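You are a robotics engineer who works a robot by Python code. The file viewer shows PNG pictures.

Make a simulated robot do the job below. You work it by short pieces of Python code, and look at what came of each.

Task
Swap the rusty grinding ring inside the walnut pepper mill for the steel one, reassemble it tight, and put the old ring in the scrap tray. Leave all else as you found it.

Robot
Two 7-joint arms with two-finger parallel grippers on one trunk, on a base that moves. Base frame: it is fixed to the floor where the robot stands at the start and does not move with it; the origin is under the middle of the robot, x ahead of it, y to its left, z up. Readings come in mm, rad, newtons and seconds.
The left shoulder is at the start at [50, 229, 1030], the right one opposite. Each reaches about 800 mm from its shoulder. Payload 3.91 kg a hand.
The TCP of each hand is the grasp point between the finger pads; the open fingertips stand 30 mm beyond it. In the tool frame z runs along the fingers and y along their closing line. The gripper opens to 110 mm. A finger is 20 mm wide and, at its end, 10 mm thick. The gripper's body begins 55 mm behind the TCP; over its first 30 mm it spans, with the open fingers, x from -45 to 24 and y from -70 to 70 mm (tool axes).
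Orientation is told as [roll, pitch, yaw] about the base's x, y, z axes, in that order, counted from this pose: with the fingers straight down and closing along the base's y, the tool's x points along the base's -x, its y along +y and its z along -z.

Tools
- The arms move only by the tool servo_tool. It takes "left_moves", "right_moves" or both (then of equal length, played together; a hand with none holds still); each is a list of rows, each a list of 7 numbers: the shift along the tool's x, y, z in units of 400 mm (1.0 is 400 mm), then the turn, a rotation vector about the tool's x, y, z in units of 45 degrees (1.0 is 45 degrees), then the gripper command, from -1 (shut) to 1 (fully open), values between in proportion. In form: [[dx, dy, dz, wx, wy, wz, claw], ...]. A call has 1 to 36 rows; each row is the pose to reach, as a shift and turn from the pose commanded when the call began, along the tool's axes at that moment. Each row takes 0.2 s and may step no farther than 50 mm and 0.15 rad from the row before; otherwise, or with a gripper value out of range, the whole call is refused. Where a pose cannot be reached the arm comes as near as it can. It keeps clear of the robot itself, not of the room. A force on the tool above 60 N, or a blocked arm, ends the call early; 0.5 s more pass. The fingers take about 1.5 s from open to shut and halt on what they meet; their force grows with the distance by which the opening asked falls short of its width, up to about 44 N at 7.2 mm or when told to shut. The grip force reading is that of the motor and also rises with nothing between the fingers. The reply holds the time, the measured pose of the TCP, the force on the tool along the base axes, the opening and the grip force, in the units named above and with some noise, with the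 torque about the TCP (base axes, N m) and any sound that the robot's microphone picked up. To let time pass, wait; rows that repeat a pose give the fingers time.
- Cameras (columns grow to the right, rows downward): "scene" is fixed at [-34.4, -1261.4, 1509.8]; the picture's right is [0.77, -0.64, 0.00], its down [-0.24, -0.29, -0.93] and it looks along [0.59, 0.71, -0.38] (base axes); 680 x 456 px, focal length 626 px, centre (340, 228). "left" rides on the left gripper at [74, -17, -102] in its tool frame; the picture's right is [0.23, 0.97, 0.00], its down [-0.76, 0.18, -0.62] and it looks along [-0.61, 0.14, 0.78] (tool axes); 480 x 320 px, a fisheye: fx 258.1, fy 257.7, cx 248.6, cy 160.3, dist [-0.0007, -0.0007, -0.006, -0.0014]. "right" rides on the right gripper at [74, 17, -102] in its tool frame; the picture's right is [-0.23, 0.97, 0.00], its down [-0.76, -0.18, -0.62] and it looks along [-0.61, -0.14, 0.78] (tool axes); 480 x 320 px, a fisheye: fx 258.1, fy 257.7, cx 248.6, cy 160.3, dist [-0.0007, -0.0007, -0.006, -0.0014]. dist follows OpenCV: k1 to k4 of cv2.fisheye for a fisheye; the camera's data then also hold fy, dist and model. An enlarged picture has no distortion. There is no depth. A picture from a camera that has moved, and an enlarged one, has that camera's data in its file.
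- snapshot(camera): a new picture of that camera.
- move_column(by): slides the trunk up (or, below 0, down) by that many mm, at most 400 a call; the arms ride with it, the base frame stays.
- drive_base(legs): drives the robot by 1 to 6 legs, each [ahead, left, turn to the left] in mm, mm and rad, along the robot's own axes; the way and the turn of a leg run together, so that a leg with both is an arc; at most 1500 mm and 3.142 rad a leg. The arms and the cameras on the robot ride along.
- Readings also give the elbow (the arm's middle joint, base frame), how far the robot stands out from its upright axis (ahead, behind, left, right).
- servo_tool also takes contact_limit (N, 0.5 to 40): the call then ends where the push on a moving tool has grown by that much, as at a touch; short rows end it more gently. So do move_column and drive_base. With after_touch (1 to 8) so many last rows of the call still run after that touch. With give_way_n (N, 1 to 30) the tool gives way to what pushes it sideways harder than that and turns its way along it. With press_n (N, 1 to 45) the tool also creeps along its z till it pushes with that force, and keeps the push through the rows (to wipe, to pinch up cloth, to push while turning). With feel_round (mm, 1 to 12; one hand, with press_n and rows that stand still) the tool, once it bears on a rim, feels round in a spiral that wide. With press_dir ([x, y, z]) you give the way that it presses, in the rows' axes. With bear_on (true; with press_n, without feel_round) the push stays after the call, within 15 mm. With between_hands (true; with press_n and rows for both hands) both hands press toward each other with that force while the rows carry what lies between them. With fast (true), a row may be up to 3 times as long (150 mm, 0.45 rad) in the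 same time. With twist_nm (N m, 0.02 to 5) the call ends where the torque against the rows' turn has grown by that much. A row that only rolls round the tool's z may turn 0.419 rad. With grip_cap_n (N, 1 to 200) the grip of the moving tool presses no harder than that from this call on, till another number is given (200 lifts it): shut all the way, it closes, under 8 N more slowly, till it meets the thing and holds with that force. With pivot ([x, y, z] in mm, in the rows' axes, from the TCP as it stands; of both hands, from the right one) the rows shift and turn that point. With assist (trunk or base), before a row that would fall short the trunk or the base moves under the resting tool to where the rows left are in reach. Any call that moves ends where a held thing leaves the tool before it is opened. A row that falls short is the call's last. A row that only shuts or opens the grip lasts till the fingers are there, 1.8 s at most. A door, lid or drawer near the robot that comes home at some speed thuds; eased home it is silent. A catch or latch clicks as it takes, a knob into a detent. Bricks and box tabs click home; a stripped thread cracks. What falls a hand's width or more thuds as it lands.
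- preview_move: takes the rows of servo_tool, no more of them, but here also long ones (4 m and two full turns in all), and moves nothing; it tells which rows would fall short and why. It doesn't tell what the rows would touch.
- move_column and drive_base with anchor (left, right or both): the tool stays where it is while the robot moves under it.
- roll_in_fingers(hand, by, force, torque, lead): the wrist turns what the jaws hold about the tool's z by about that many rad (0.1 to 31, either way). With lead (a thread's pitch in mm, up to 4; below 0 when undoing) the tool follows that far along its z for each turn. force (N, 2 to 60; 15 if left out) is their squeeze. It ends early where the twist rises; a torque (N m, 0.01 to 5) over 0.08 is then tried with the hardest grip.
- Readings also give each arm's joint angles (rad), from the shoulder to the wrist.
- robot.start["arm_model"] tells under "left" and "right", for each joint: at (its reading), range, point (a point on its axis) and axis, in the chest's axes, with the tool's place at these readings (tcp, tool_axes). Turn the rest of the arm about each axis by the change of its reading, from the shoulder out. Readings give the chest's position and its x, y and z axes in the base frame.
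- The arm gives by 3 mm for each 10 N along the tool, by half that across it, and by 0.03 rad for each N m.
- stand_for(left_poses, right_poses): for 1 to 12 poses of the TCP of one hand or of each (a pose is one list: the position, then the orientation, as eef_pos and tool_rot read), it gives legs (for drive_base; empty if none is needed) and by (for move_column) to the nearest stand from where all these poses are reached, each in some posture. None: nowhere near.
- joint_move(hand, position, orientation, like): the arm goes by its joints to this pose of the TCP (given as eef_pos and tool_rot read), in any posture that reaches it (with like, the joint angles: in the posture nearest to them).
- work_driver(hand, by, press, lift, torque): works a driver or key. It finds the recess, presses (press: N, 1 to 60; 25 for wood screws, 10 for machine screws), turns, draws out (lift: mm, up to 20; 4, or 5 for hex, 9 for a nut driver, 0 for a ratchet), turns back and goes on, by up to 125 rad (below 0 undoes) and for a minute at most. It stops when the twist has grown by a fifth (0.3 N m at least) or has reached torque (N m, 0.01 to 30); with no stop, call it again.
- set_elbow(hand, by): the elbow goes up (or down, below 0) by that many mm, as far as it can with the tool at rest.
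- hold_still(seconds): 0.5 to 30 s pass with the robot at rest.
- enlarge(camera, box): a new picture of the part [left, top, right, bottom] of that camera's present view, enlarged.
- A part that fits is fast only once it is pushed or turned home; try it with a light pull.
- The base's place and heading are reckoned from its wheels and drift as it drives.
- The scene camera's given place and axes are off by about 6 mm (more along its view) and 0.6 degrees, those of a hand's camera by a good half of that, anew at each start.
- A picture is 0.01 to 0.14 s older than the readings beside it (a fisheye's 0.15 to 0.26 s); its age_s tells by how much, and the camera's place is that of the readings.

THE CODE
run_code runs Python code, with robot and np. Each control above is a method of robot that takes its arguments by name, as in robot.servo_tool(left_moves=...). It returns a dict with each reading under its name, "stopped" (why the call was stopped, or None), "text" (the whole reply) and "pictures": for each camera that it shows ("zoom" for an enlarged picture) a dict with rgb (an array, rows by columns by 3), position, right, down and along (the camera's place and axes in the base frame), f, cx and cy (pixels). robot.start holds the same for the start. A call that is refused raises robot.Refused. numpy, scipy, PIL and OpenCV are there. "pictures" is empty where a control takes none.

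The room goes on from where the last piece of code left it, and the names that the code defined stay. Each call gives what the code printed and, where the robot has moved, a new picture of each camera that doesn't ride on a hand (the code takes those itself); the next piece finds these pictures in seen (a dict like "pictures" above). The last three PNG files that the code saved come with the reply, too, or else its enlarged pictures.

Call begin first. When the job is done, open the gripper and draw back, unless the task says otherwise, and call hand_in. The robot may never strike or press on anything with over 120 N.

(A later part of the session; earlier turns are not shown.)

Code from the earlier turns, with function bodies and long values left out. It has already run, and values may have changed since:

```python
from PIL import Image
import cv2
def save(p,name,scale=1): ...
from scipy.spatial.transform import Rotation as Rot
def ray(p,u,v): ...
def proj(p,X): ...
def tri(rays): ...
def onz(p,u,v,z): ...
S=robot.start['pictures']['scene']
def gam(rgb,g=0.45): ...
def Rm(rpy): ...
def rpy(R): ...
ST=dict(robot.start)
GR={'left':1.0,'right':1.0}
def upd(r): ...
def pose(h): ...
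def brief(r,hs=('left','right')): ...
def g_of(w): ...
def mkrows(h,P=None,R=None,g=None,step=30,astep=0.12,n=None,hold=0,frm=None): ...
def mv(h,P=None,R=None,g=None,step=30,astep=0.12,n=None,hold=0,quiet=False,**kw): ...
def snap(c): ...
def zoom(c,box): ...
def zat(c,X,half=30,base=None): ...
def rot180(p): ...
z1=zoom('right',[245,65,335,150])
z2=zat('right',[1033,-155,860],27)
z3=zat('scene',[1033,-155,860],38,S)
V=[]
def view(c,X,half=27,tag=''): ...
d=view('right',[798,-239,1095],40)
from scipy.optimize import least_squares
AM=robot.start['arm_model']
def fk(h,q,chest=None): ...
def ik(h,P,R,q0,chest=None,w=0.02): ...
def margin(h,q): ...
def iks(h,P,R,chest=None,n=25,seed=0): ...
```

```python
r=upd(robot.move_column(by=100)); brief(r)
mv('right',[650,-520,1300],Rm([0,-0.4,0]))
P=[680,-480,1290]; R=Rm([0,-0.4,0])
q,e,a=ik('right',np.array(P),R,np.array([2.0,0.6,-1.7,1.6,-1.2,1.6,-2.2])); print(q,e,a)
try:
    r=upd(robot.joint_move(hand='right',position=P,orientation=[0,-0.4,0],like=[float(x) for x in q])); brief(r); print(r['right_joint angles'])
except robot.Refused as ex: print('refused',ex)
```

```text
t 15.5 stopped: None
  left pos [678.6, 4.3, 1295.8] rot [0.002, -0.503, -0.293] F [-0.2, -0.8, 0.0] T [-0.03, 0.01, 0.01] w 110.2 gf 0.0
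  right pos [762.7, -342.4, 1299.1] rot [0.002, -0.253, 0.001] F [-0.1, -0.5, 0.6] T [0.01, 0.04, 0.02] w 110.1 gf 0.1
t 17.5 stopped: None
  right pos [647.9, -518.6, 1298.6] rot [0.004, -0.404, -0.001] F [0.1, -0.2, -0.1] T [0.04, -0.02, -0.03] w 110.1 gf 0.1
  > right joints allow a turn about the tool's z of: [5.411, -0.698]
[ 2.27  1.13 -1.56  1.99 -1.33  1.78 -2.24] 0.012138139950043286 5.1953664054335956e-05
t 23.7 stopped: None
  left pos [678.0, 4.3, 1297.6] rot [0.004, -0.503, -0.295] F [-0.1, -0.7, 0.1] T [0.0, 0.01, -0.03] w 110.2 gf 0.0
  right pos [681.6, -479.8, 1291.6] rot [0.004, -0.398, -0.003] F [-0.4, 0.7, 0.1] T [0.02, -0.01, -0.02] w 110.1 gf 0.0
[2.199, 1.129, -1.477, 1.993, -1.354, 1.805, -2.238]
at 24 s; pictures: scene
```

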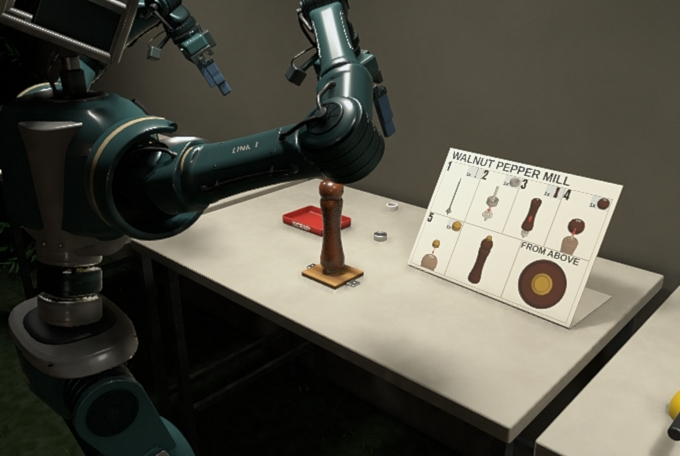

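```python
def ok(r): 
    return r['stopped'] is None and 'out of reach' not in r['text']
r=mv('right',[798,-239,1220],Rm([0,0,0])); assert ok(r)
r=mv('right',[798,-239,1165],Rm([0,0,0])); assert ok(r); print(r['right_joint angles'],r['right_elbow'])
def still(t=0.5):
    return upd(robot.hold_still(seconds=t))
still()
d=view('right',[798,-239,1100],30); save(d['full'],'a.png',2); save(d['z'],'b.png',2)
```

```text
t 26.3 stopped: None
  right pos [796.2, -240.1, 1216.1] rot [-0.002, -0.005, 0.0] F [-0.2, 0.3, -0.1] T [-0.01, -0.03, 0.0] w 110.1 gf 0.1
  > right joints allow a turn about the tool's z of: [5.585, -0.873]
t 27.3 stopped: None
  right pos [800.8, -237.9, 1165.7] rot [0.001, 0.003, 0.002] F [0.9, 0.5, -1.1] T [0.01, -0.01, -0.04] w 110.1 gf 0.1
  > right joints allow a turn about the tool's z of: [5.411, -0.873]
[1.866, 0.243, -1.628, 1.236, -1.3, 1.679, -2.136] [624.0, -479.1, 1319.0]
at 28 s; pictures: scene, a.png, b.png
```

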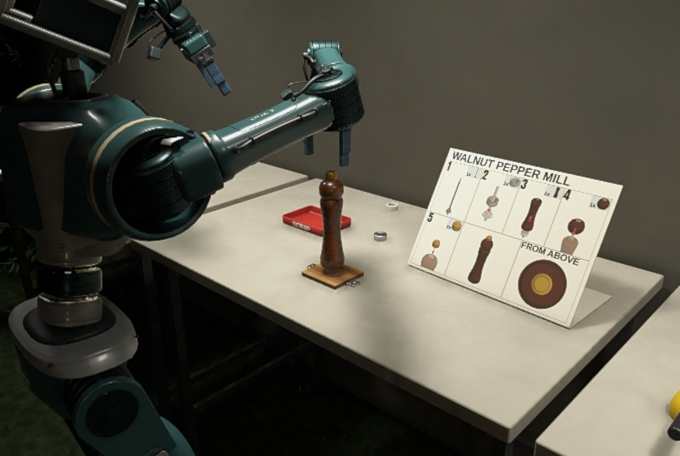

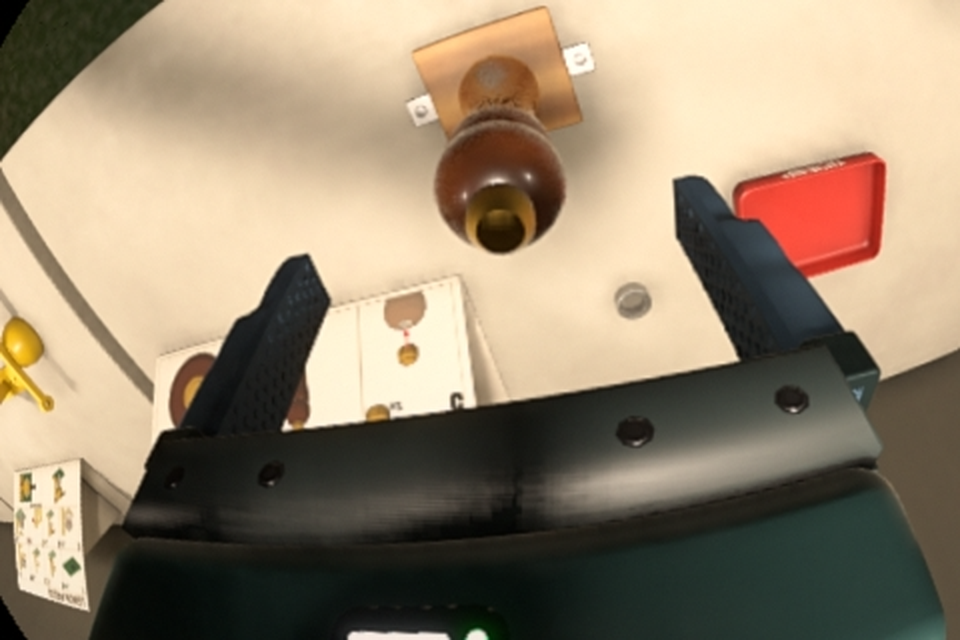

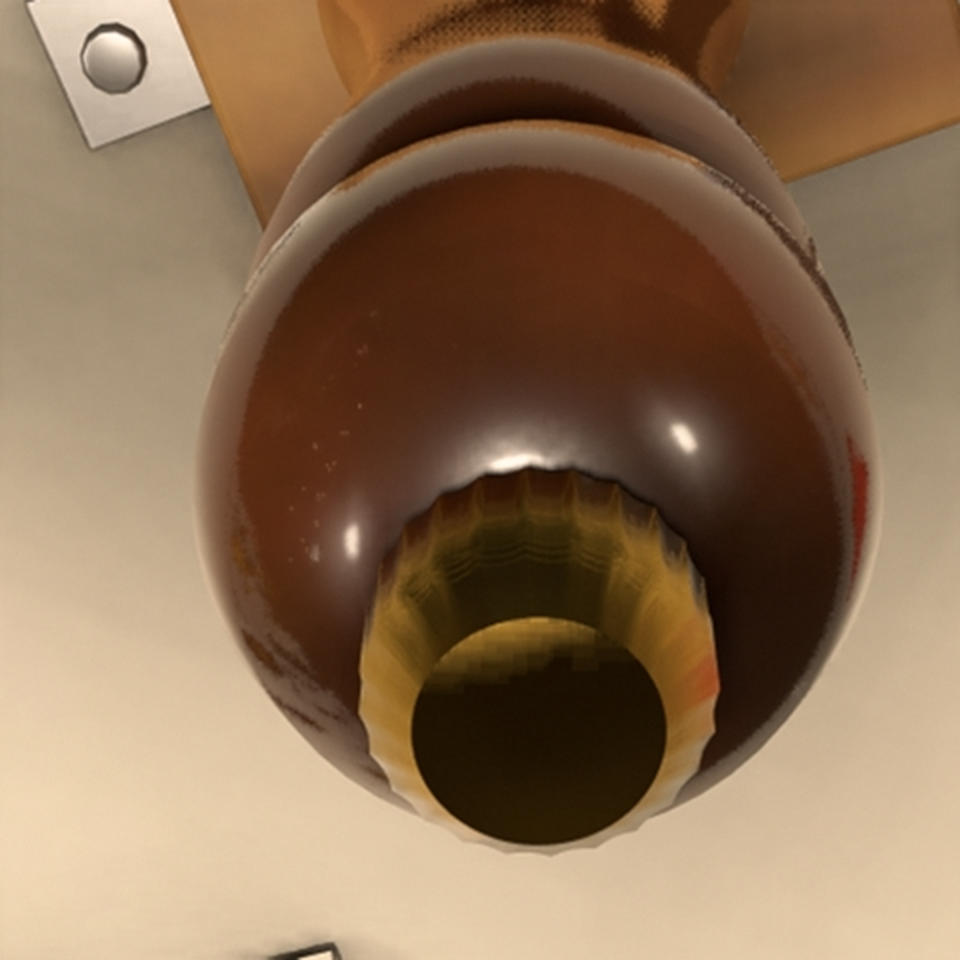

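```python
print(ST['right_eef_pos'],ST['right_tool_rot'])
def spin(h,ang,g=None,astep=0.3,hold=2,**kw):
    n=max(1,int(np.ceil(abs(ang)/astep)))
    if g is not None: GR[h]=g
    rows=[[0,0,0,0,0,ang*i/n/(np.pi/4),GR[h]] for i in range(1,n+1)]; rows+=[rows[-1]]*hold
    return upd(robot.servo_tool(**{h+'_moves':rows},**kw))
CAL=[]
def calview(c):
    f=snap(c); a=zat(c,[798,-239,1103],27,f); b=zat(c,[798,-239,855],40,f)
    CAL.append(dict(c=c,full=f,nut=a,plate=b,pose=pose(c)))
calview('right')
for i in range(3):
    r=spin('right',np.pi/2); still(); brief(ST,('right',)); calview('right')
def mosaic(ims,name,cols=2,scale=1):
    ims=[i['rgb'] if isinstance(i,dict) else i for i in ims]
    H=max(i.shape[0] for i in ims); W=max(i.shape[1] for i in ims); rows=(len(ims)+cols-1)//cols
    M=np.zeros((rows*H,cols*W,3),np.uint8)
    for k,i in enumerate(ims): M[(k//cols)*H:(k//cols)*H+i.shape[0],(k%cols)*W:(k%cols)*W+i.shape[1]]=i
    save(M,name,scale)
mosaic([c['nut'] for c in CAL],'a.png'); mosaic([c['plate'] for c in CAL],'b.png')
```

```text
[800.8, -237.8, 1165.6] [0.001, 0.003, 0.002]
t 30.0 stopped: None
  right pos [798.4, -237.5, 1165.9] rot [-0.004, -0.001, -1.569] F [0.1, 0.6, 0.7] T [-0.01, -0.01, 0.0] w 110.1 gf 0.1
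t 32.2 stopped: None
  right pos [798.0, -238.3, 1165.5] rot [-0.001, -0.004, -3.137] F [-0.5, -0.4, 0.1] T [-0.01, -0.01, 0.01] w 110.1 gf 0.1
t 34.4 stopped: None
  right pos [798.5, -236.7, 1167.7] rot [0.008, 0.0, 1.574] F [0.6, 0.7, -0.6] T [0.02, 0.01, -0.02] w 110.1 gf 0.1
at 34 s; pictures: scene, a.png, b.png
```

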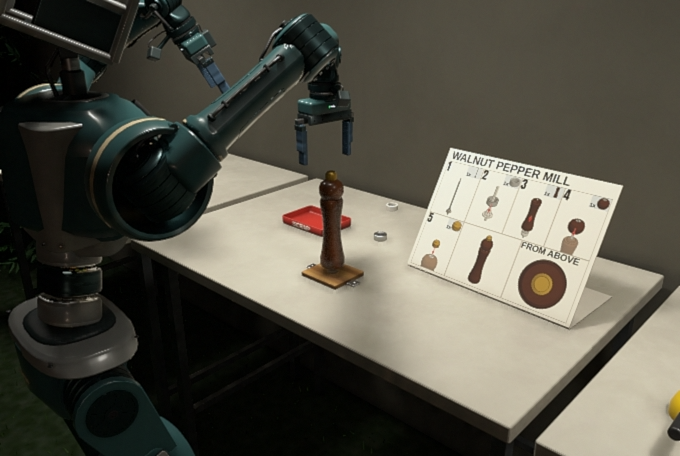

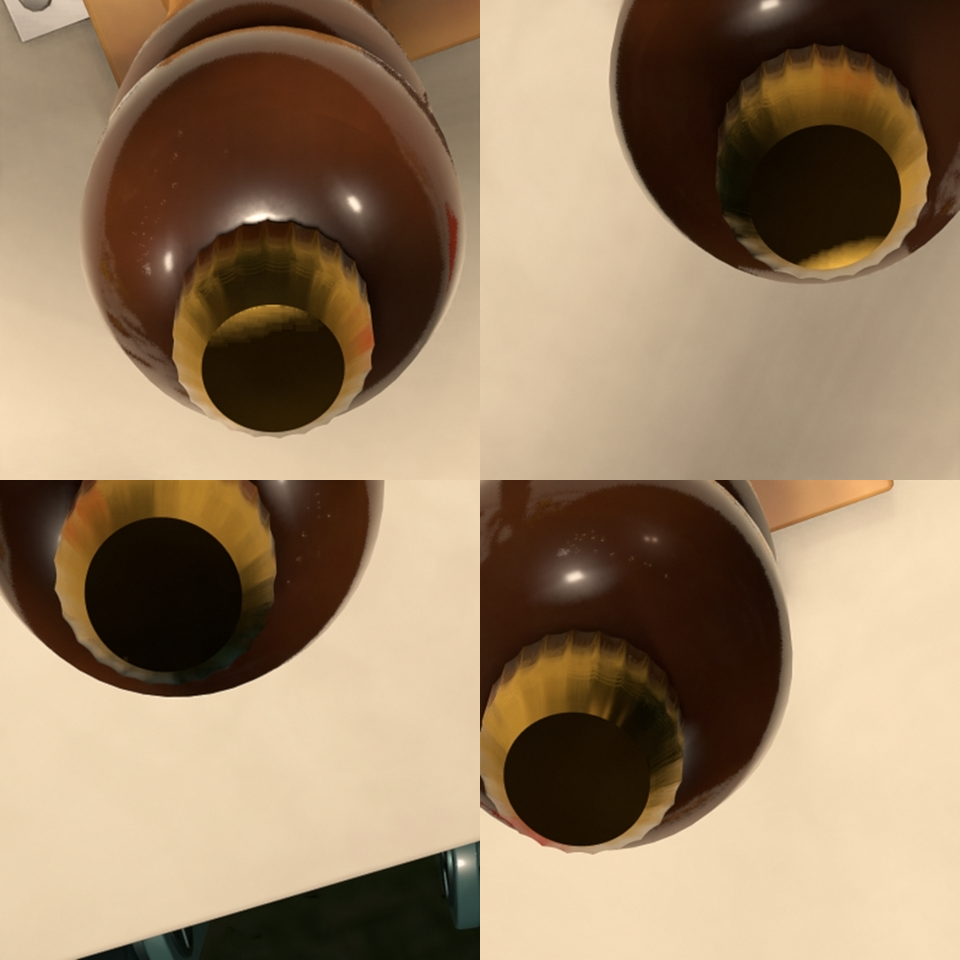

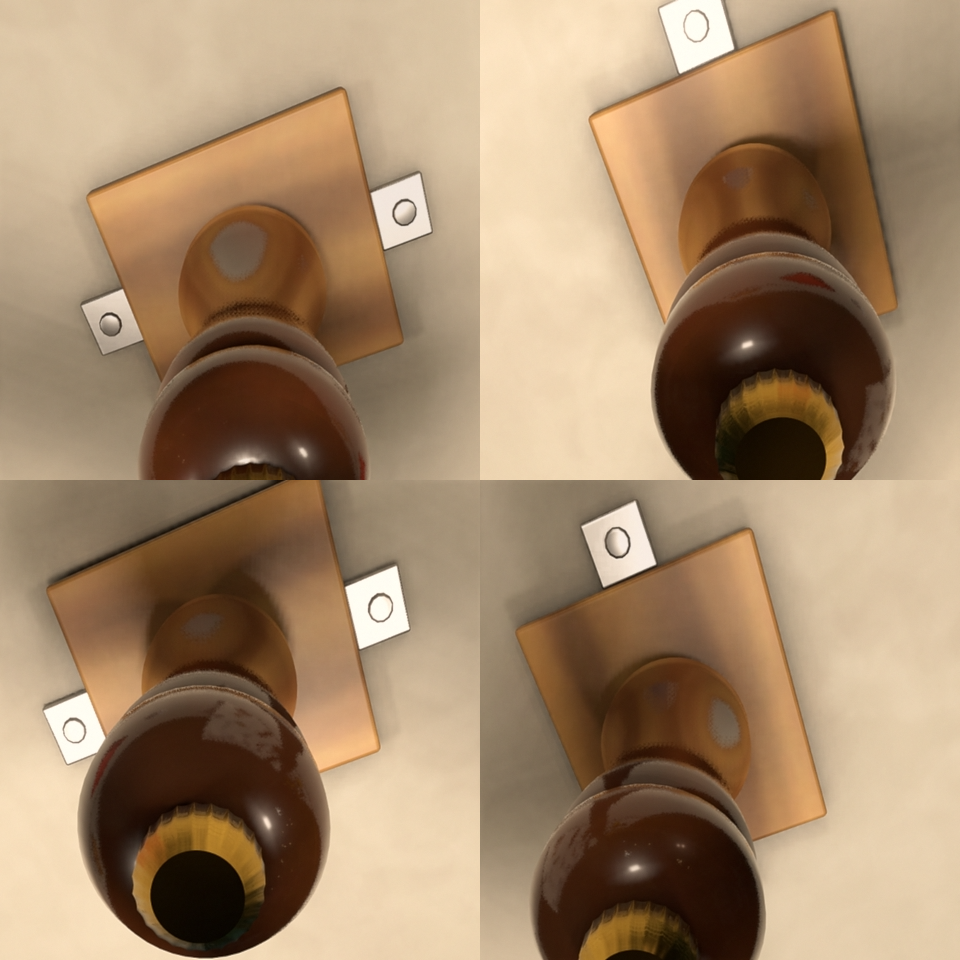

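```python
COR={'left':np.zeros(6),'right':np.zeros(6),'scene':np.zeros(6)}
def corr(p,c,x=None):
    x=COR[c] if x is None else x
    B=np.array([p['right'],p['down'],p['along']]).T
    q=dict(p); q['position']=np.array(p['position'])+B@x[:3]
    B2=B@Rot.from_rotvec(x[3:]).as_matrix()
    q['right'],q['down'],q['along']=B2.T
    return q
OBS=[]  # (cam,pic,name,u,v)
for k,uv in enumerate([(273.5,368),(346,197.5),(163.5,114.5),(97,299)]): OBS.append(('right',CAL[k]['nut'],'nut',*uv))
for k,n,uv in [(0,'s+',(404,212)),(0,'s-',(110,324)),(1,'s+',(216,25)),(2,'s-',(380,127)),(2,'s+',(74,250)),(3,'s-',(137,62))]: OBS.append(('right',CAL[k]['plate'],n,*uv))
OBS.append(('right',V[0]['z'],'nut',398/2,667/2))
def BA(OBS,cams=('left','right','scene'),verbose=True):
    names=sorted({o[2] for o in OBS})
    X0=[tri([ray(o[1],o[3],o[4]) for o in OBS if o[2]==n])[0] for n in names]
    def un(x): return {c:x[6*i:6*i+6]*np.r_[1,1,1,.001,.001,.001] for i,c in enumerate(cams)},{n:x[6*len(cams)+3*i:][:3] for i,n in enumerate(names)}
    def f(x,raw=False):
        C,X=un(x); e=[]
        for c,p,n,u,v in OBS:
            o,d=ray(corr(p,c,C[c]),u,v); w=X[n]-o; dist=np.linalg.norm(w)
            e.append((w-d*(w@d))/(1 if raw else (0.2+0.0012*dist if c!='scene' else 0.5)))
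        if raw: return e
        pri=[x[6*i:6*i+6]/(np.r_[3,3,3,5,5,5]*(2 if c=='scene' else 1)) for i,c in enumerate(cams)]
        return np.concatenate(e+pri)
    s=least_squares(f,np.r_[np.zeros(6*len(cams)),np.concatenate(X0)])
    C,X=un(s.x)
    if verbose:
        for c in cams: print(c,C[c][:3],C[c][3:]*1000)
        for n in names: print(n,X[n])
        print([ (o[0][0],o[2],round(float(np.linalg.norm(e)),2)) for o,e in zip(OBS,f(s.x,True))])
    return C,X
C,X=BA(OBS)
print(tri([ray(o[1],o[3],o[4]) for o in OBS if o[2]=='nut']))
```

```text
left [0. 0. 0.] [0. 0. 0.]
right [ 2.89 -0.37  1.35] [ 0.81 -2.73 -0.57]
scene [-0. -0.  0.] [-0.  0.  0.]
nut [ 814.57 -236.22 1102.81]
s+ [ 807.76 -169.2   849.51]
s- [ 822.5  -303.73  849.81]
[('r', 'nut', 0.43), ('r', 'nut', 0.61), ('r', 'nut', 0.71), ('r', 'nut', 0.46), ('r', 's+', 0.63), ('r', 's-', 0.38), ('r', 's+', 0.96), ('r', 's-', 0.22), ('r', 's+', 0.49), ('r', 's-', 0.51), ('r', 'nut', 0.18)]
(array([ 814.67, -236.49, 1102.8 ]), [2.269219390086663, 3.04746973982623, 2.5929084737381394, 2.134161846384565, 1.011188427154054])
at 34 s; pictures: none, as the robot has not moved
```

```python
COR.update(C)
AX=np.array([814.8,-236.3])
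r=spin('right',-np.pi*1.5); still()
def goto(h,P=None,R=None,g=None,tol=0.5,it=2,quiet=False,**kw):
    p0,Ra=pose(h)
    P=p0 if P is None else np.array(P,float); R=Ra if R is None else R
    r=mv(h,P,R,g,hold=2,quiet=True,**kw)
    for i in range(it):
        if not ok(r): break
        p,Rc=pose(h)
        if np.linalg.norm(p-P)<tol and np.linalg.norm(Rot.from_matrix(Rc.T@R).as_rotvec())<0.004: break
        r=mv(h,P,R,hold=2,quiet=True)
    if not quiet or not ok(r): brief(r,(h,))
    return r
def campose(h,X,R,dist,el=0.35):
    # TCP position so that X lies dist from the camera, el rad off tool z (toward -x)
    s=-1 if h=='left' else 1
    cam=np.array([74,17*s,-102.]); d=np.array([-np.sin(el),-0.2*s*np.sin(el),np.cos(el)]); d/=np.linalg.norm(d)
    return np.array(X,float)-R@(cam+d*dist)
def prev(h,P,R):
    rows=mkrows(h,P,R,step=60,astep=0.2)[:36]
    r=robot.preview_move(**{h+'_moves':rows}); print(r['text'])
goto('right',[*AX,1165],Rm([0,0,0]))
R=Rm([0,-0.9,-0.9]); P=campose('left',[*AX,1080],R,280,0.45); print(P); prev('left',P,R)
```

```text
t 40.8 stopped: None
  right pos [816.7, -236.6, 1164.9] rot [0.005, -0.003, 0.008] F [0.6, -0.2, 0.6] T [0.02, 0.02, 0.0] w 110.1 gf 0.0
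  > right joints allow a turn about the tool's z of: [5.411, -0.698]
[ 718.18 -126.23 1135.65]
every row is in reach
at 41 s; pictures: scene
```

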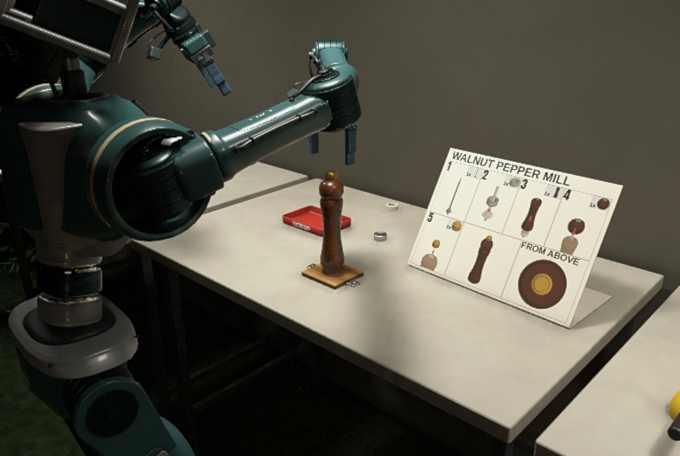

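```python
R=Rm([0,-0.9,-0.9]); P=campose('left',[*AX,1080],R,310,0.45)
goto('left',P,R,it=0)
for i in range(2):
    still(); print(ST['right_eef_pos'],ST['right_tool_rot'],ST['left_eef_pos'],ST['chest position'])
def rel(h,d,w=(0,0,0),g=None,n=1,hold=2,quiet=True,**kw):
    # d, w in base axes
    p,Ra=pose(h)
    if g is not None: GR[h]=g
    dt=Ra.T@np.array(d,float); wt=Ra.T@np.array(w,float)
    rows=[[float(x) for x in list(dt*i/n/400)+list(wt*i/n/(np.pi/4))+[GR[h]]] for i in range(1,n+1)]; rows+=[rows[-1]]*hold
    r=upd(robot.servo_tool(**{h+'_moves':rows},**kw))
    if not quiet or not ok(r): brief(r,(h,))
    return r
for d in ([-1,0,0],[-1,0,0],[-1,0,0],[1,0,0],[1,0,0],[0,0,-3],[0,0,-3],[0,0,3]):
    r=rel('right',d); print(d,r['time'],r['right_eef_pos'],r['right_tool_rot'],r['chest position'])
f=snap('left'); save(rot180(f),'a.png',2); z=zat('left',[*AX,1085],36,f); save(rot180(z),'b.png',2)
```

```text
t 42.8 stopped: None
  left pos [696.2, -104.5, 1142.5] rot [0.005, -0.9, -0.903] F [-0.8, 0.5, -0.3] T [0.03, 0.03, 0.03] w 110.2 gf 0.0
  > left joints allow a turn about the tool's z of: [0.349, -5.76]
[816.8, -236.8, 1164.9] [0.005, -0.003, 0.006] [696.6, -104.3, 1142.7] [279.6, -197.7, 1238.0]
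[816.8, -236.7, 1164.9] [0.005, -0.003, 0.006] [696.6, -104.3, 1142.8] [279.6, -197.7, 1238.0]
[-1, 0, 0] 44.5 [815.4, -236.2, 1165.4] [0.005, -0.003, 0.008] [279.6, -197.7, 1238.0]
[-1, 0, 0] 45.2 [815.5, -236.3, 1165.5] [0.005, -0.003, 0.006] [279.6, -197.7, 1238.0]
[-1, 0, 0] 45.9 [813.5, -236.6, 1164.2] [0.005, -0.003, 0.006] [279.7, -197.6, 1238.0]
[1, 0, 0] 46.6 [813.9, -237.0, 1165.1] [0.005, -0.003, 0.006] [279.6, -197.7, 1238.0]
[1, 0, 0] 47.3 [813.8, -236.9, 1165.1] [0.005, -0.003, 0.006] [279.6, -197.7, 1238.0]
[0, 0, -3] 48.0 [814.0, -236.4, 1161.2] [0.005, -0.003, 0.008] [279.5, -197.7, 1238.0]
[0, 0, -3] 48.7 [815.7, -235.7, 1157.6] [0.005, -0.003, 0.006] [279.6, -197.6, 1238.0]
[0, 0, 3] 49.4 [816.6, -235.4, 1160.7] [0.005, -0.003, 0.006] [279.6, -197.7, 1238.0]
at 49 s; pictures: scene, a.png, b.png
```

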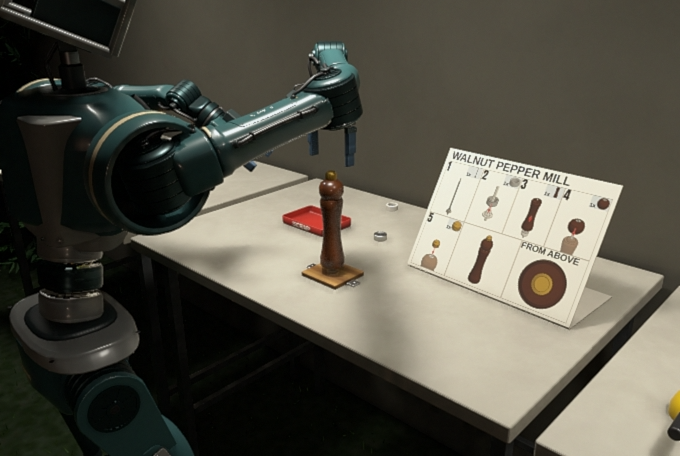

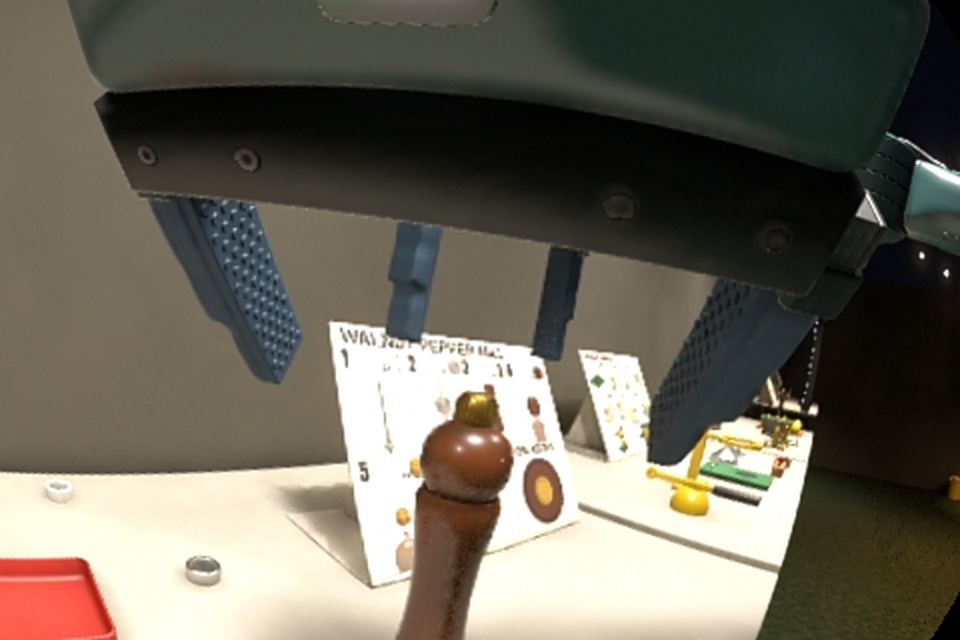

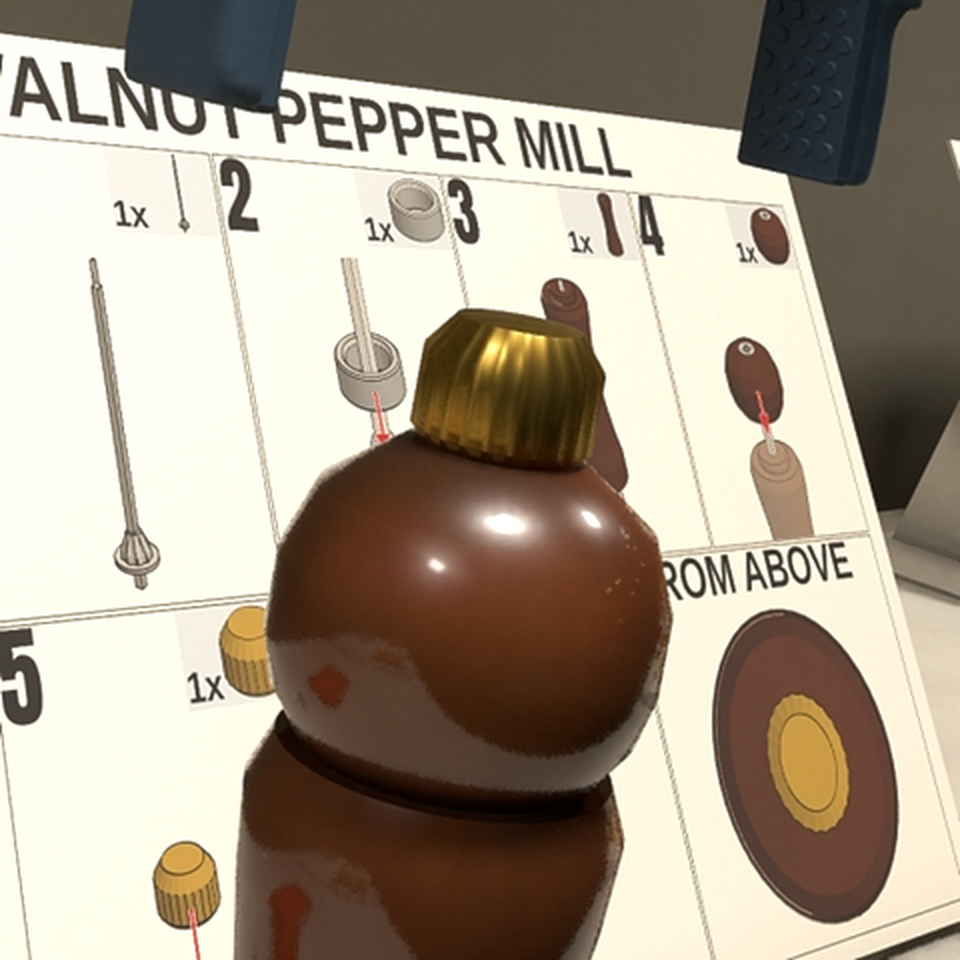

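```python
from PIL import ImageDraw
def projN(p,X):
    d=X-p['position']; c=np.stack([d@p['right'],d@p['down'],d@p['along']],-1)
    if p.get('model')=='fisheye':
        r=np.hypot(c[...,0],c[...,1])+1e-9; t=np.arctan2(r,c[...,2]); k=p['dist']
        td=t*(1+k[0]*t**2+k[1]*t**4+k[2]*t**6+k[3]*t**8)
        return p['cx']+p['f']*td*c[...,0]/r,p['cy']+p['fy']*td*c[...,1]/r
    return p['cx']+p['f']*c[...,0]/c[...,2],p['cy']+p.get('fy',p['f'])*c[...,1]/c[...,2]
def warp(p,O,e1,e2,ra,rb,s,grid=10,g=1.0,lab=(0,0)):
    a=np.arange(ra[0],ra[1],1/s); b=np.arange(rb[1],rb[0],-1/s)
    A,B=np.meshgrid(a,b); Xw=O+A[...,None]*e1+B[...,None]*e2
    u,v=projN(p,Xw)
    im=cv2.remap(p['rgb'],(u-0.5).astype(np.float32),(v-0.5).astype(np.float32),cv2.INTER_CUBIC)
    if g!=1: im=gam(im,g)
    raw=im.copy()
    if not grid: return raw
    I=Image.fromarray(im); D=ImageDraw.Draw(I,'RGBA')
    for x in np.arange(np.ceil(ra[0]/grid)*grid,ra[1],grid):
        px=(x-ra[0])*s; D.line([px,0,px,I.height],fill=(0,255,255,170 if abs(x)<1e-6 else 70)); D.text((px+2,2),'%g'%(x+lab[0]),fill=(0,90,255))
    for y in np.arange(np.ceil(rb[0]/grid)*grid,rb[1],grid):
        py=(rb[1]-y)*s; D.line([0,py,I.width,py],fill=(0,255,255,170 if abs(y)<1e-6 else 70)); D.text((2,py-11),'%g'%(y+lab[1]),fill=(0,90,255))
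    return np.array(I)
def side(p,c,ax,zr,hw=40,s=8,grid=10,g=1.0,show=True):
    p=corr(p,c); n=np.r_[np.array(ax)-p['position'][:2],0]; n/=np.linalg.norm(n)
    e1=np.cross(n,[0,0,1.])
    if show: print(c,'picture right =',e1,'cam',p['position'])
    return warp(p,np.r_[ax,0],e1,np.array([0,0,1.]),(-hw,hw),zr,s,grid,g)
def top(p,c,ax,z,hw=30,s=12,grid=5,g=1.0):
    # up = +x, right = -y
    return warp(corr(p,c),np.r_[ax,z],np.array([0,-1.,0]),np.array([1.,0,0]),(-hw,hw),(-hw,hw),s,grid,g)
zl0=z; fl0=f
save(side(z,'left',AX,(1015,1135),40,8,5),'a.png')
zs=zoom('scene',[331-90,165,331+90,285]); zs0=zs
save(side(zs,'scene',AX,(830,1130),60,3.3,10),'b.png')
```

```text
left picture right = [-0.72 -0.69  0.  ] cam [ 604.2  -18.3 1150.2]
scene picture right = [ 0.77 -0.64  0.  ] cam [  -34.4 -1261.4  1509.8]
at 49 s; pictures: a.png, b.png
```

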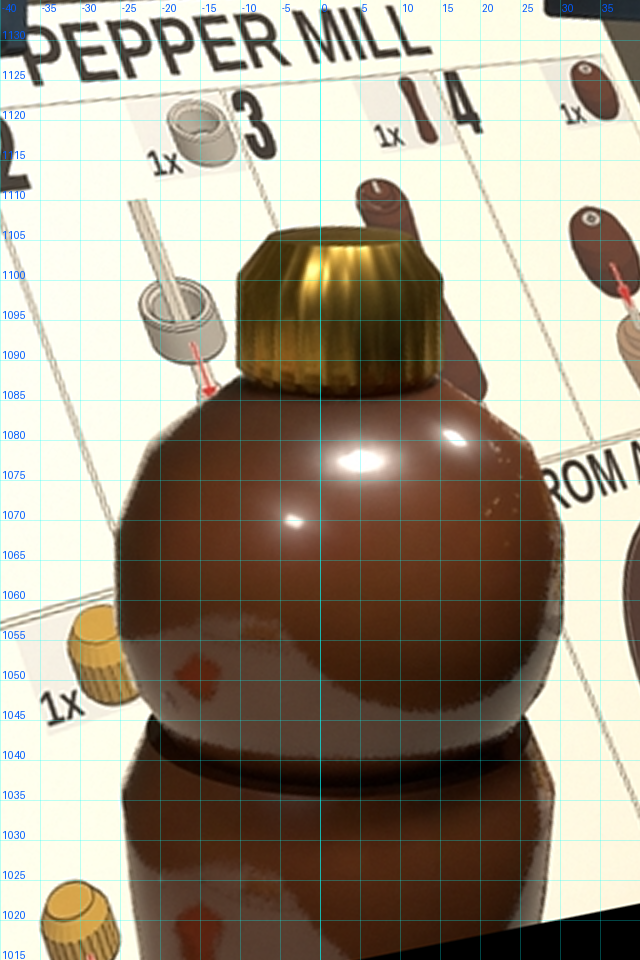

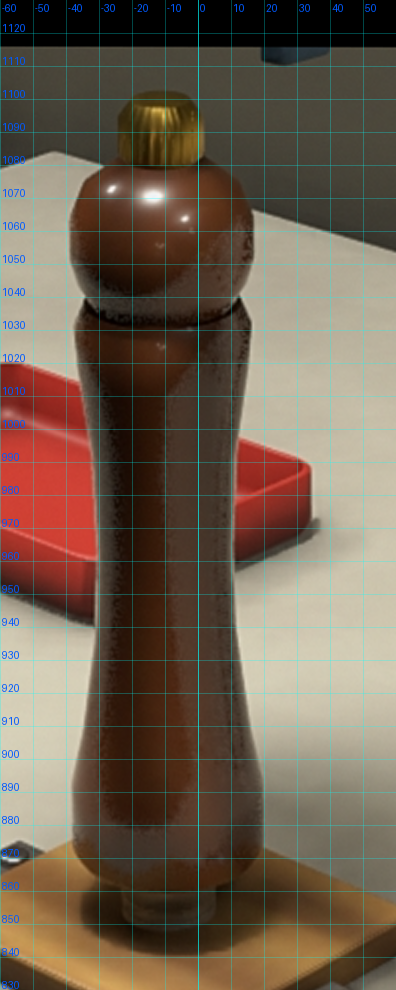

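```python
def grip(h,w=None,g=None,n=2,**kw):
    GR[h]=g if g is not None else g_of(w)
    r=upd(robot.servo_tool(**{h+'_moves':[[0,0,0,0,0,0,GR[h]]]*n},**kw)); return r
grip('right',6)
goto('right',[*AX,1145],Rm([0,0,0]),it=1)
r=rel('right',[0,0,-18],n=18,hold=0,contact_limit=2.5,quiet=False)
still(); brief(ST,('right',))
z=zat('left',[*AX,1100],27); save(side(z,'left',AX,(1070,1140),40,10,5),'a.png')
```

```text
t 52.6 stopped: None
  right pos [814.2, -235.5, 1144.6] rot [-0.006, -0.004, -0.003] F [-0.5, -0.4, -0.1] T [0.0, 0.0, 0.02] w 5.2 gf 0.0
  > right joints allow a turn about the tool's z of: [5.411, -0.873]
t 55.3 stopped: stopped in row 11 (right hand): the force on the tool changed by as much as was asked; the commanded pose now lies on the row's line, as far along as the tool got
  right pos [814.8, -236.5, 1136.1] rot [-0.006, -0.002, -0.003] F [-0.1, -0.3, 0.5] T [-0.03, 0.01, 0.0] w 5.2 gf 0.1
  > right joints allow a turn about the tool's z of: [5.411, -0.873]
  > stopped in row 11 (right hand): the force on the tool changed by as much as was asked; the commanded pose now lies on the row's line, as far along as the tool got
t 55.8 stopped: None
  right pos [814.8, -236.4, 1136.1] rot [-0.006, -0.002, -0.003] F [0.4, 0.0, 0.6] T [0.0, 0.0, 0.0] w 5.2 gf 0.1
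left picture right = [-0.72 -0.69  0.  ] cam [ 604.2  -18.3 1150.2]
at 56 s; pictures: scene, a.png
```

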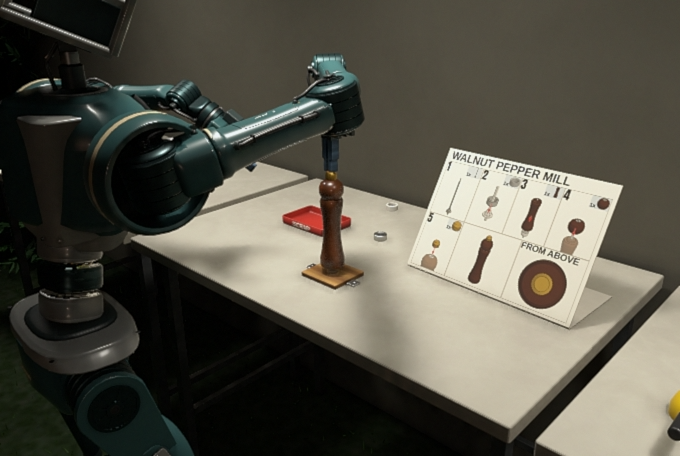

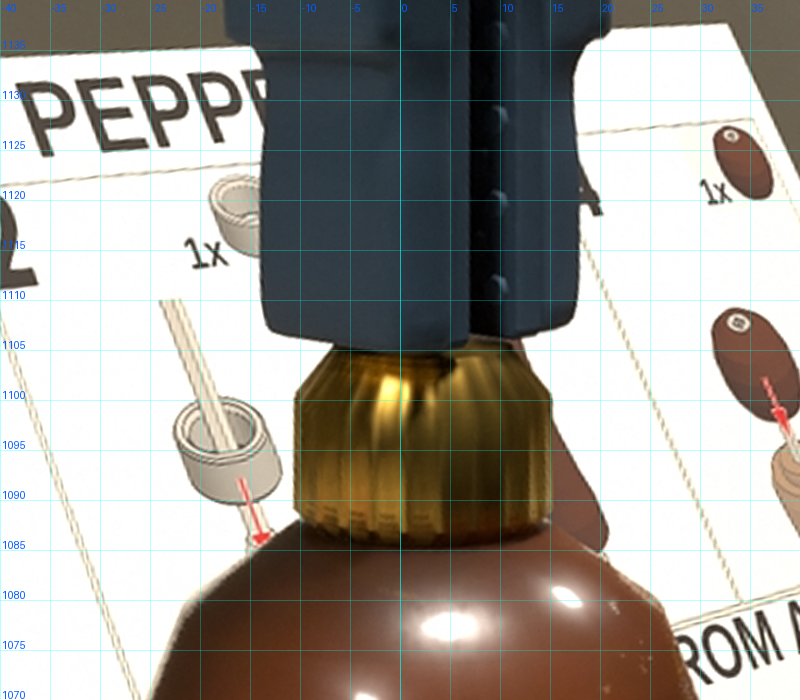

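```python
rel('right',[0,0,8],n=2)
grip('right',40)
spin('right',np.pi/2)
RN=Rm([0,0,-np.pi/2])
goto('right',[*AX,1140],RN,it=1)
goto('right',[*AX,1120],RN,it=2,step=5)
f=snap('right'); z=zat('right',[*AX,1100],40,f); save(z,'b.png',1.5)
z=zat('left',[*AX,1100],27); save(side(z,'left',AX,(1070,1140),40,10,5),'a.png')
```

```text
t 60.9 stopped: None
  right pos [813.9, -235.1, 1139.0] rot [-0.002, 0.001, -1.575] F [-1.2, 0.0, -0.4] T [0.01, -0.02, 0.01] w 40.4 gf 0.0
  > right joints allow a turn about the tool's z of: [3.84, -2.269]
t 63.6 stopped: None
  right pos [816.0, -236.2, 1119.6] rot [-0.002, -0.003, -1.575] F [-1.3, 0.8, 0.0] T [0.02, 0.0, 0.0] w 40.4 gf 0.1
  > right joints allow a turn about the tool's z of: [3.84, -2.443]
left picture right = [-0.72 -0.69  0.  ] cam [ 604.2  -18.2 1150.1]
at 64 s; pictures: scene, b.png, a.png
```

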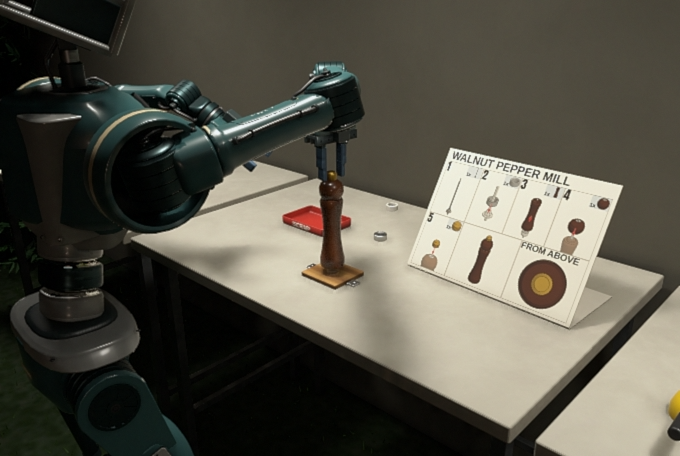

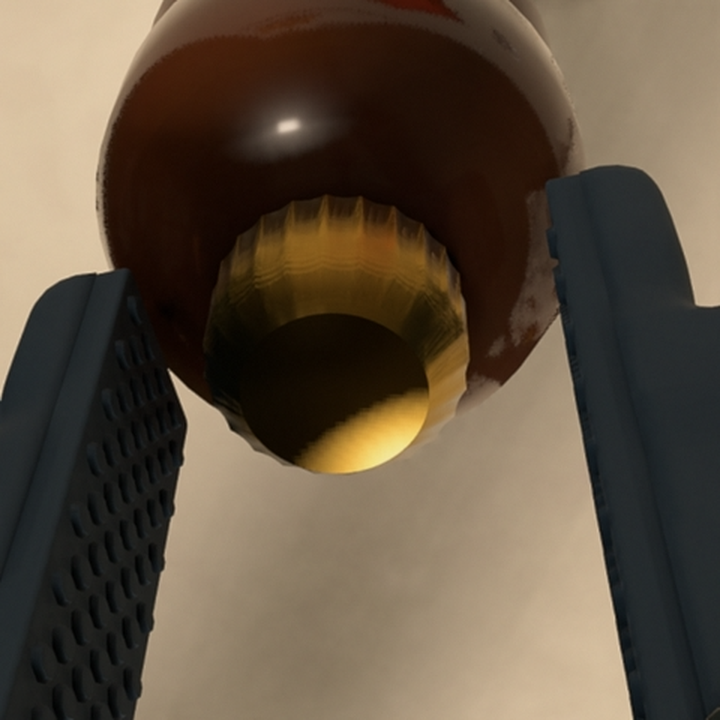

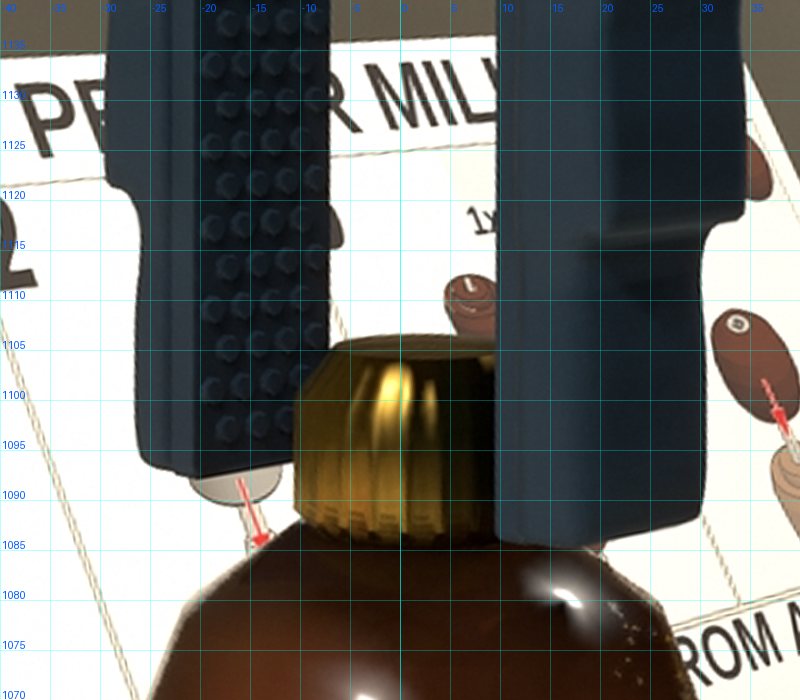

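```python
rel('right',[-0.7,0,0])
r=grip('right',g=-1,n=3); brief(r,('right',))
z0=zat('left',[*AX,1080],30)
for i in range(6):
    r=spin('right',-0.08,astep=0.04,hold=2,twist_nm=0.9); brief(r,('right',))
    if r['stopped']: break
z=zat('left',[*AX,1080],30); mosaic([side(z0,'left',AX,(1030,1130),40,6,5),side(z,'left',AX,(1030,1130),40,6,5)],'a.png')
```

```text
t 65.5 stopped: None
  right pos [813.2, -235.2, 1120.1] rot [-0.002, -0.003, -1.575] F [-0.4, -0.1, 0.8] T [-0.01, 0.02, 0.04] w 24.7 gf 43.7
  > right joints allow a turn about the tool's z of: [3.84, -2.443]
t 66.4 stopped: None
  right pos [813.2, -235.2, 1120.1] rot [-0.002, -0.003, -1.494] F [-0.1, 0.6, 0.5] T [0.15, 0.12, -0.03] w 24.7 gf 44.5
  > right joints allow a turn about the tool's z of: [4.014, -2.269]
t 67.4 stopped: None
  right pos [813.8, -235.5, 1118.8] rot [-0.004, -0.005, -1.42] F [-1.6, 1.2, 0.7] T [0.0, 0.03, -0.22] w 24.7 gf 44.4
  > right joints allow a turn about the tool's z of: [4.014, -2.269]
t 68.2 stopped: None
  right pos [813.3, -235.6, 1118.8] rot [-0.003, -0.003, -1.343] F [-1.3, 0.6, 0.0] T [0.06, -0.01, -0.38] w 24.7 gf 43.7
  > right joints allow a turn about the tool's z of: [4.189, -2.094]
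t 69.1 stopped: None
  right pos [814.1, -235.5, 1119.6] rot [-0.004, -0.003, -1.262] F [-2.3, 0.2, 0.0] T [-0.02, 0.03, -0.28] w 24.9 gf 44.4
  > right joints allow a turn about the tool's z of: [4.014, -2.094]
t 70.0 stopped: None
  right pos [815.1, -236.7, 1119.1] rot [-0.001, -0.004, -1.18] F [-0.3, 1.5, -0.2] T [-0.01, 0.04, -0.21] w 24.9 gf 44.3
  > right joints allow a turn about the tool's z of: [4.189, -1.92]
t 71.3 stopped: None
  right pos [815.2, -237.0, 1119.2] rot [-0.003, -0.002, -1.098] F [-0.8, 0.5, -0.8] T [0.02, -0.03, -0.27] w 24.8 gf 44.2
  > right joints allow a turn about the tool's z of: [4.189, -1.92]
left picture right = [-0.72 -0.69  0.  ] cam [ 604.2  -18.3 1150.2]
left picture right = [-0.72 -0.69  0.  ] cam [ 604.3  -18.3 1150.2]
at 71 s; pictures: scene, a.png
```

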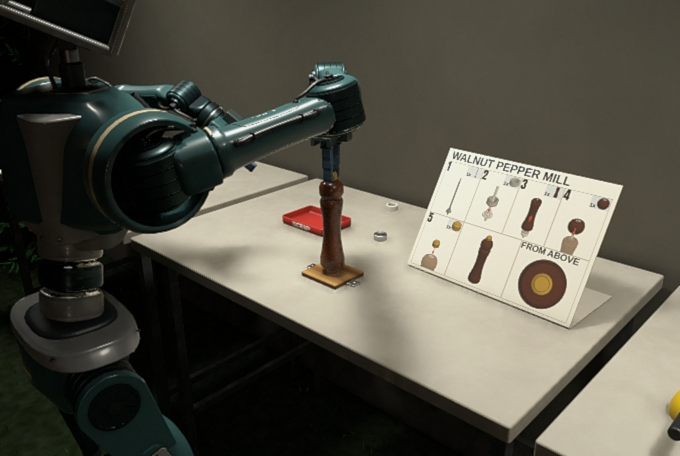

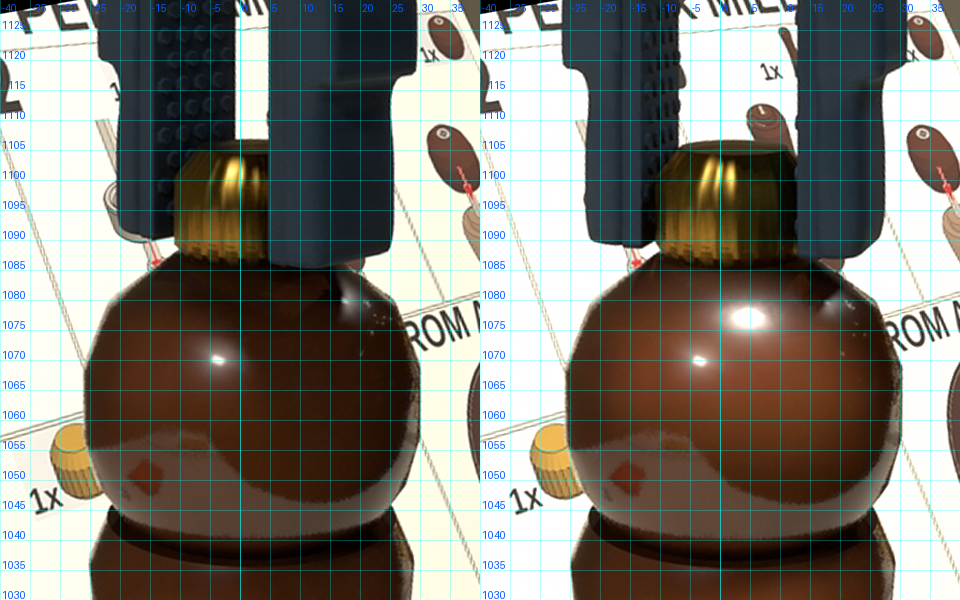

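```python
for i in range(6):
    r=spin('right',-0.2,astep=0.1,hold=2,twist_nm=0.9); print(r['right_eef_pos'],r['right_tool_rot'],r['right_ft_force'],r['right_torque'],r['right_gripper_width'],r['stopped'])
    if r['stopped']: break
z=zat('left',[*AX,1080],30); mosaic([side(z0,'left',AX,(1030,1130),40,6,5),side(z,'left',AX,(1030,1130),40,6,5)],'a.png')
```

```text
[814.6, -236.9, 1119.9] [-0.003, -0.003, -0.9] [-1.0, -0.5, -0.6] [-0.03, -0.04, -0.29] 24.8 None
[814.5, -237.2, 1119.9] [-0.003, -0.005, -0.696] [-0.5, -0.2, 0.4] [0.02, -0.03, -0.24] 24.7 None
[814.4, -236.8, 1119.9] [-0.002, -0.006, -0.501] [0.3, -0.3, -0.5] [0.06, 0.02, -0.32] 24.8 None
[814.6, -236.7, 1119.9] [0.0, -0.004, -0.303] [-1.2, 0.9, -0.6] [0.03, 0.03, -0.32] 24.8 None
[814.7, -236.0, 1121.3] [-0.006, -0.003, -0.102] [1.3, 0.0, 0.0] [0.02, -0.05, -0.26] 24.6 None
[815.2, -236.0, 1121.3] [-0.002, -0.001, 0.103] [0.7, 1.8, 0.4] [0.08, -0.05, -0.3] 24.9 None
left picture right = [-0.72 -0.69  0.  ] cam [ 604.2  -18.3 1150.2]
left picture right = [-0.72 -0.69  0.  ] cam [ 604.3  -18.1 1150.1]
at 77 s; pictures: scene, a.png
```

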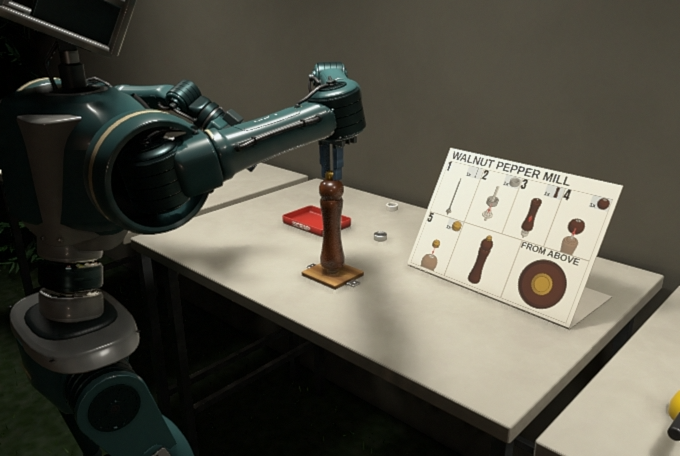

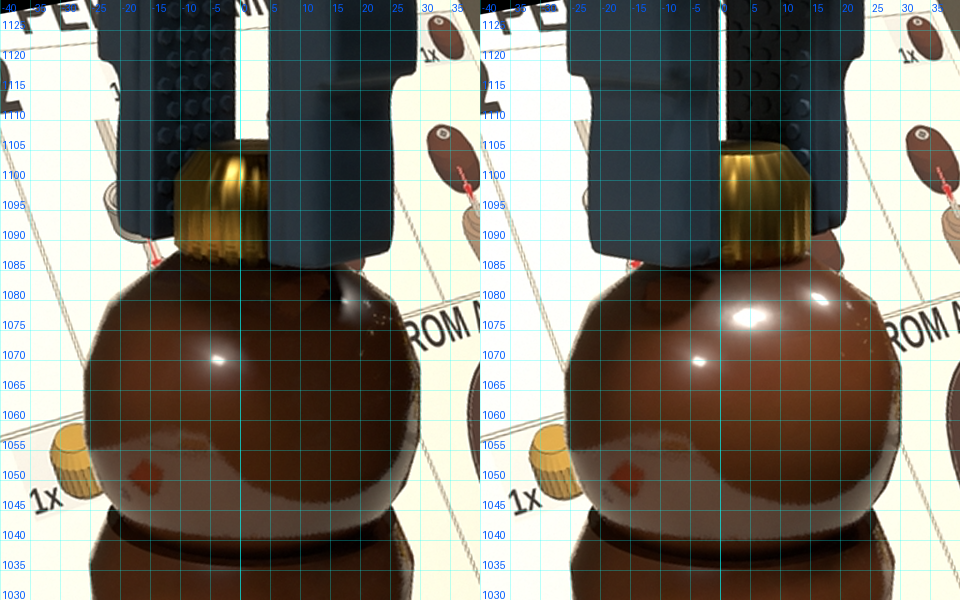

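```python
ims=[]
def handzoom(c,box): return zoom(c,box)
f=snap('right'); uv=proj(corr(f,'right'),[*AX,1097]); print(uv)
box=[uv[0]-40,uv[1]-27,uv[0]+40,uv[1]+27]
for i in range(4):
    ims.append(zoom('right',box))
    if i<3:
        r=spin('right',-0.065,astep=0.1,hold=2,twist_nm=0.9); print(r['right_eef_pos'],r['right_tool_rot'],r['right_ft_force'],r['right_torque'],r['right_gripper_width'],r['stopped'])
mosaic(ims,'a.png')
```

```text
[244.31 128.69]
[815.5, -236.3, 1119.4] [0.0, 0.0, 0.159] [-1.9, 2.1, -0.2] [0.04, 0.03, -0.32] 24.9 None
[815.3, -236.5, 1119.4] [0.0, 0.003, 0.23] [0.7, 3.0, 1.1] [0.11, 0.02, -0.36] 25.0 None
[815.1, -236.7, 1119.4] [0.001, 0.006, 0.289] [1.3, 2.0, -1.9] [0.12, -0.02, -0.33] 25.0 None
at 79 s; pictures: scene, a.png
```

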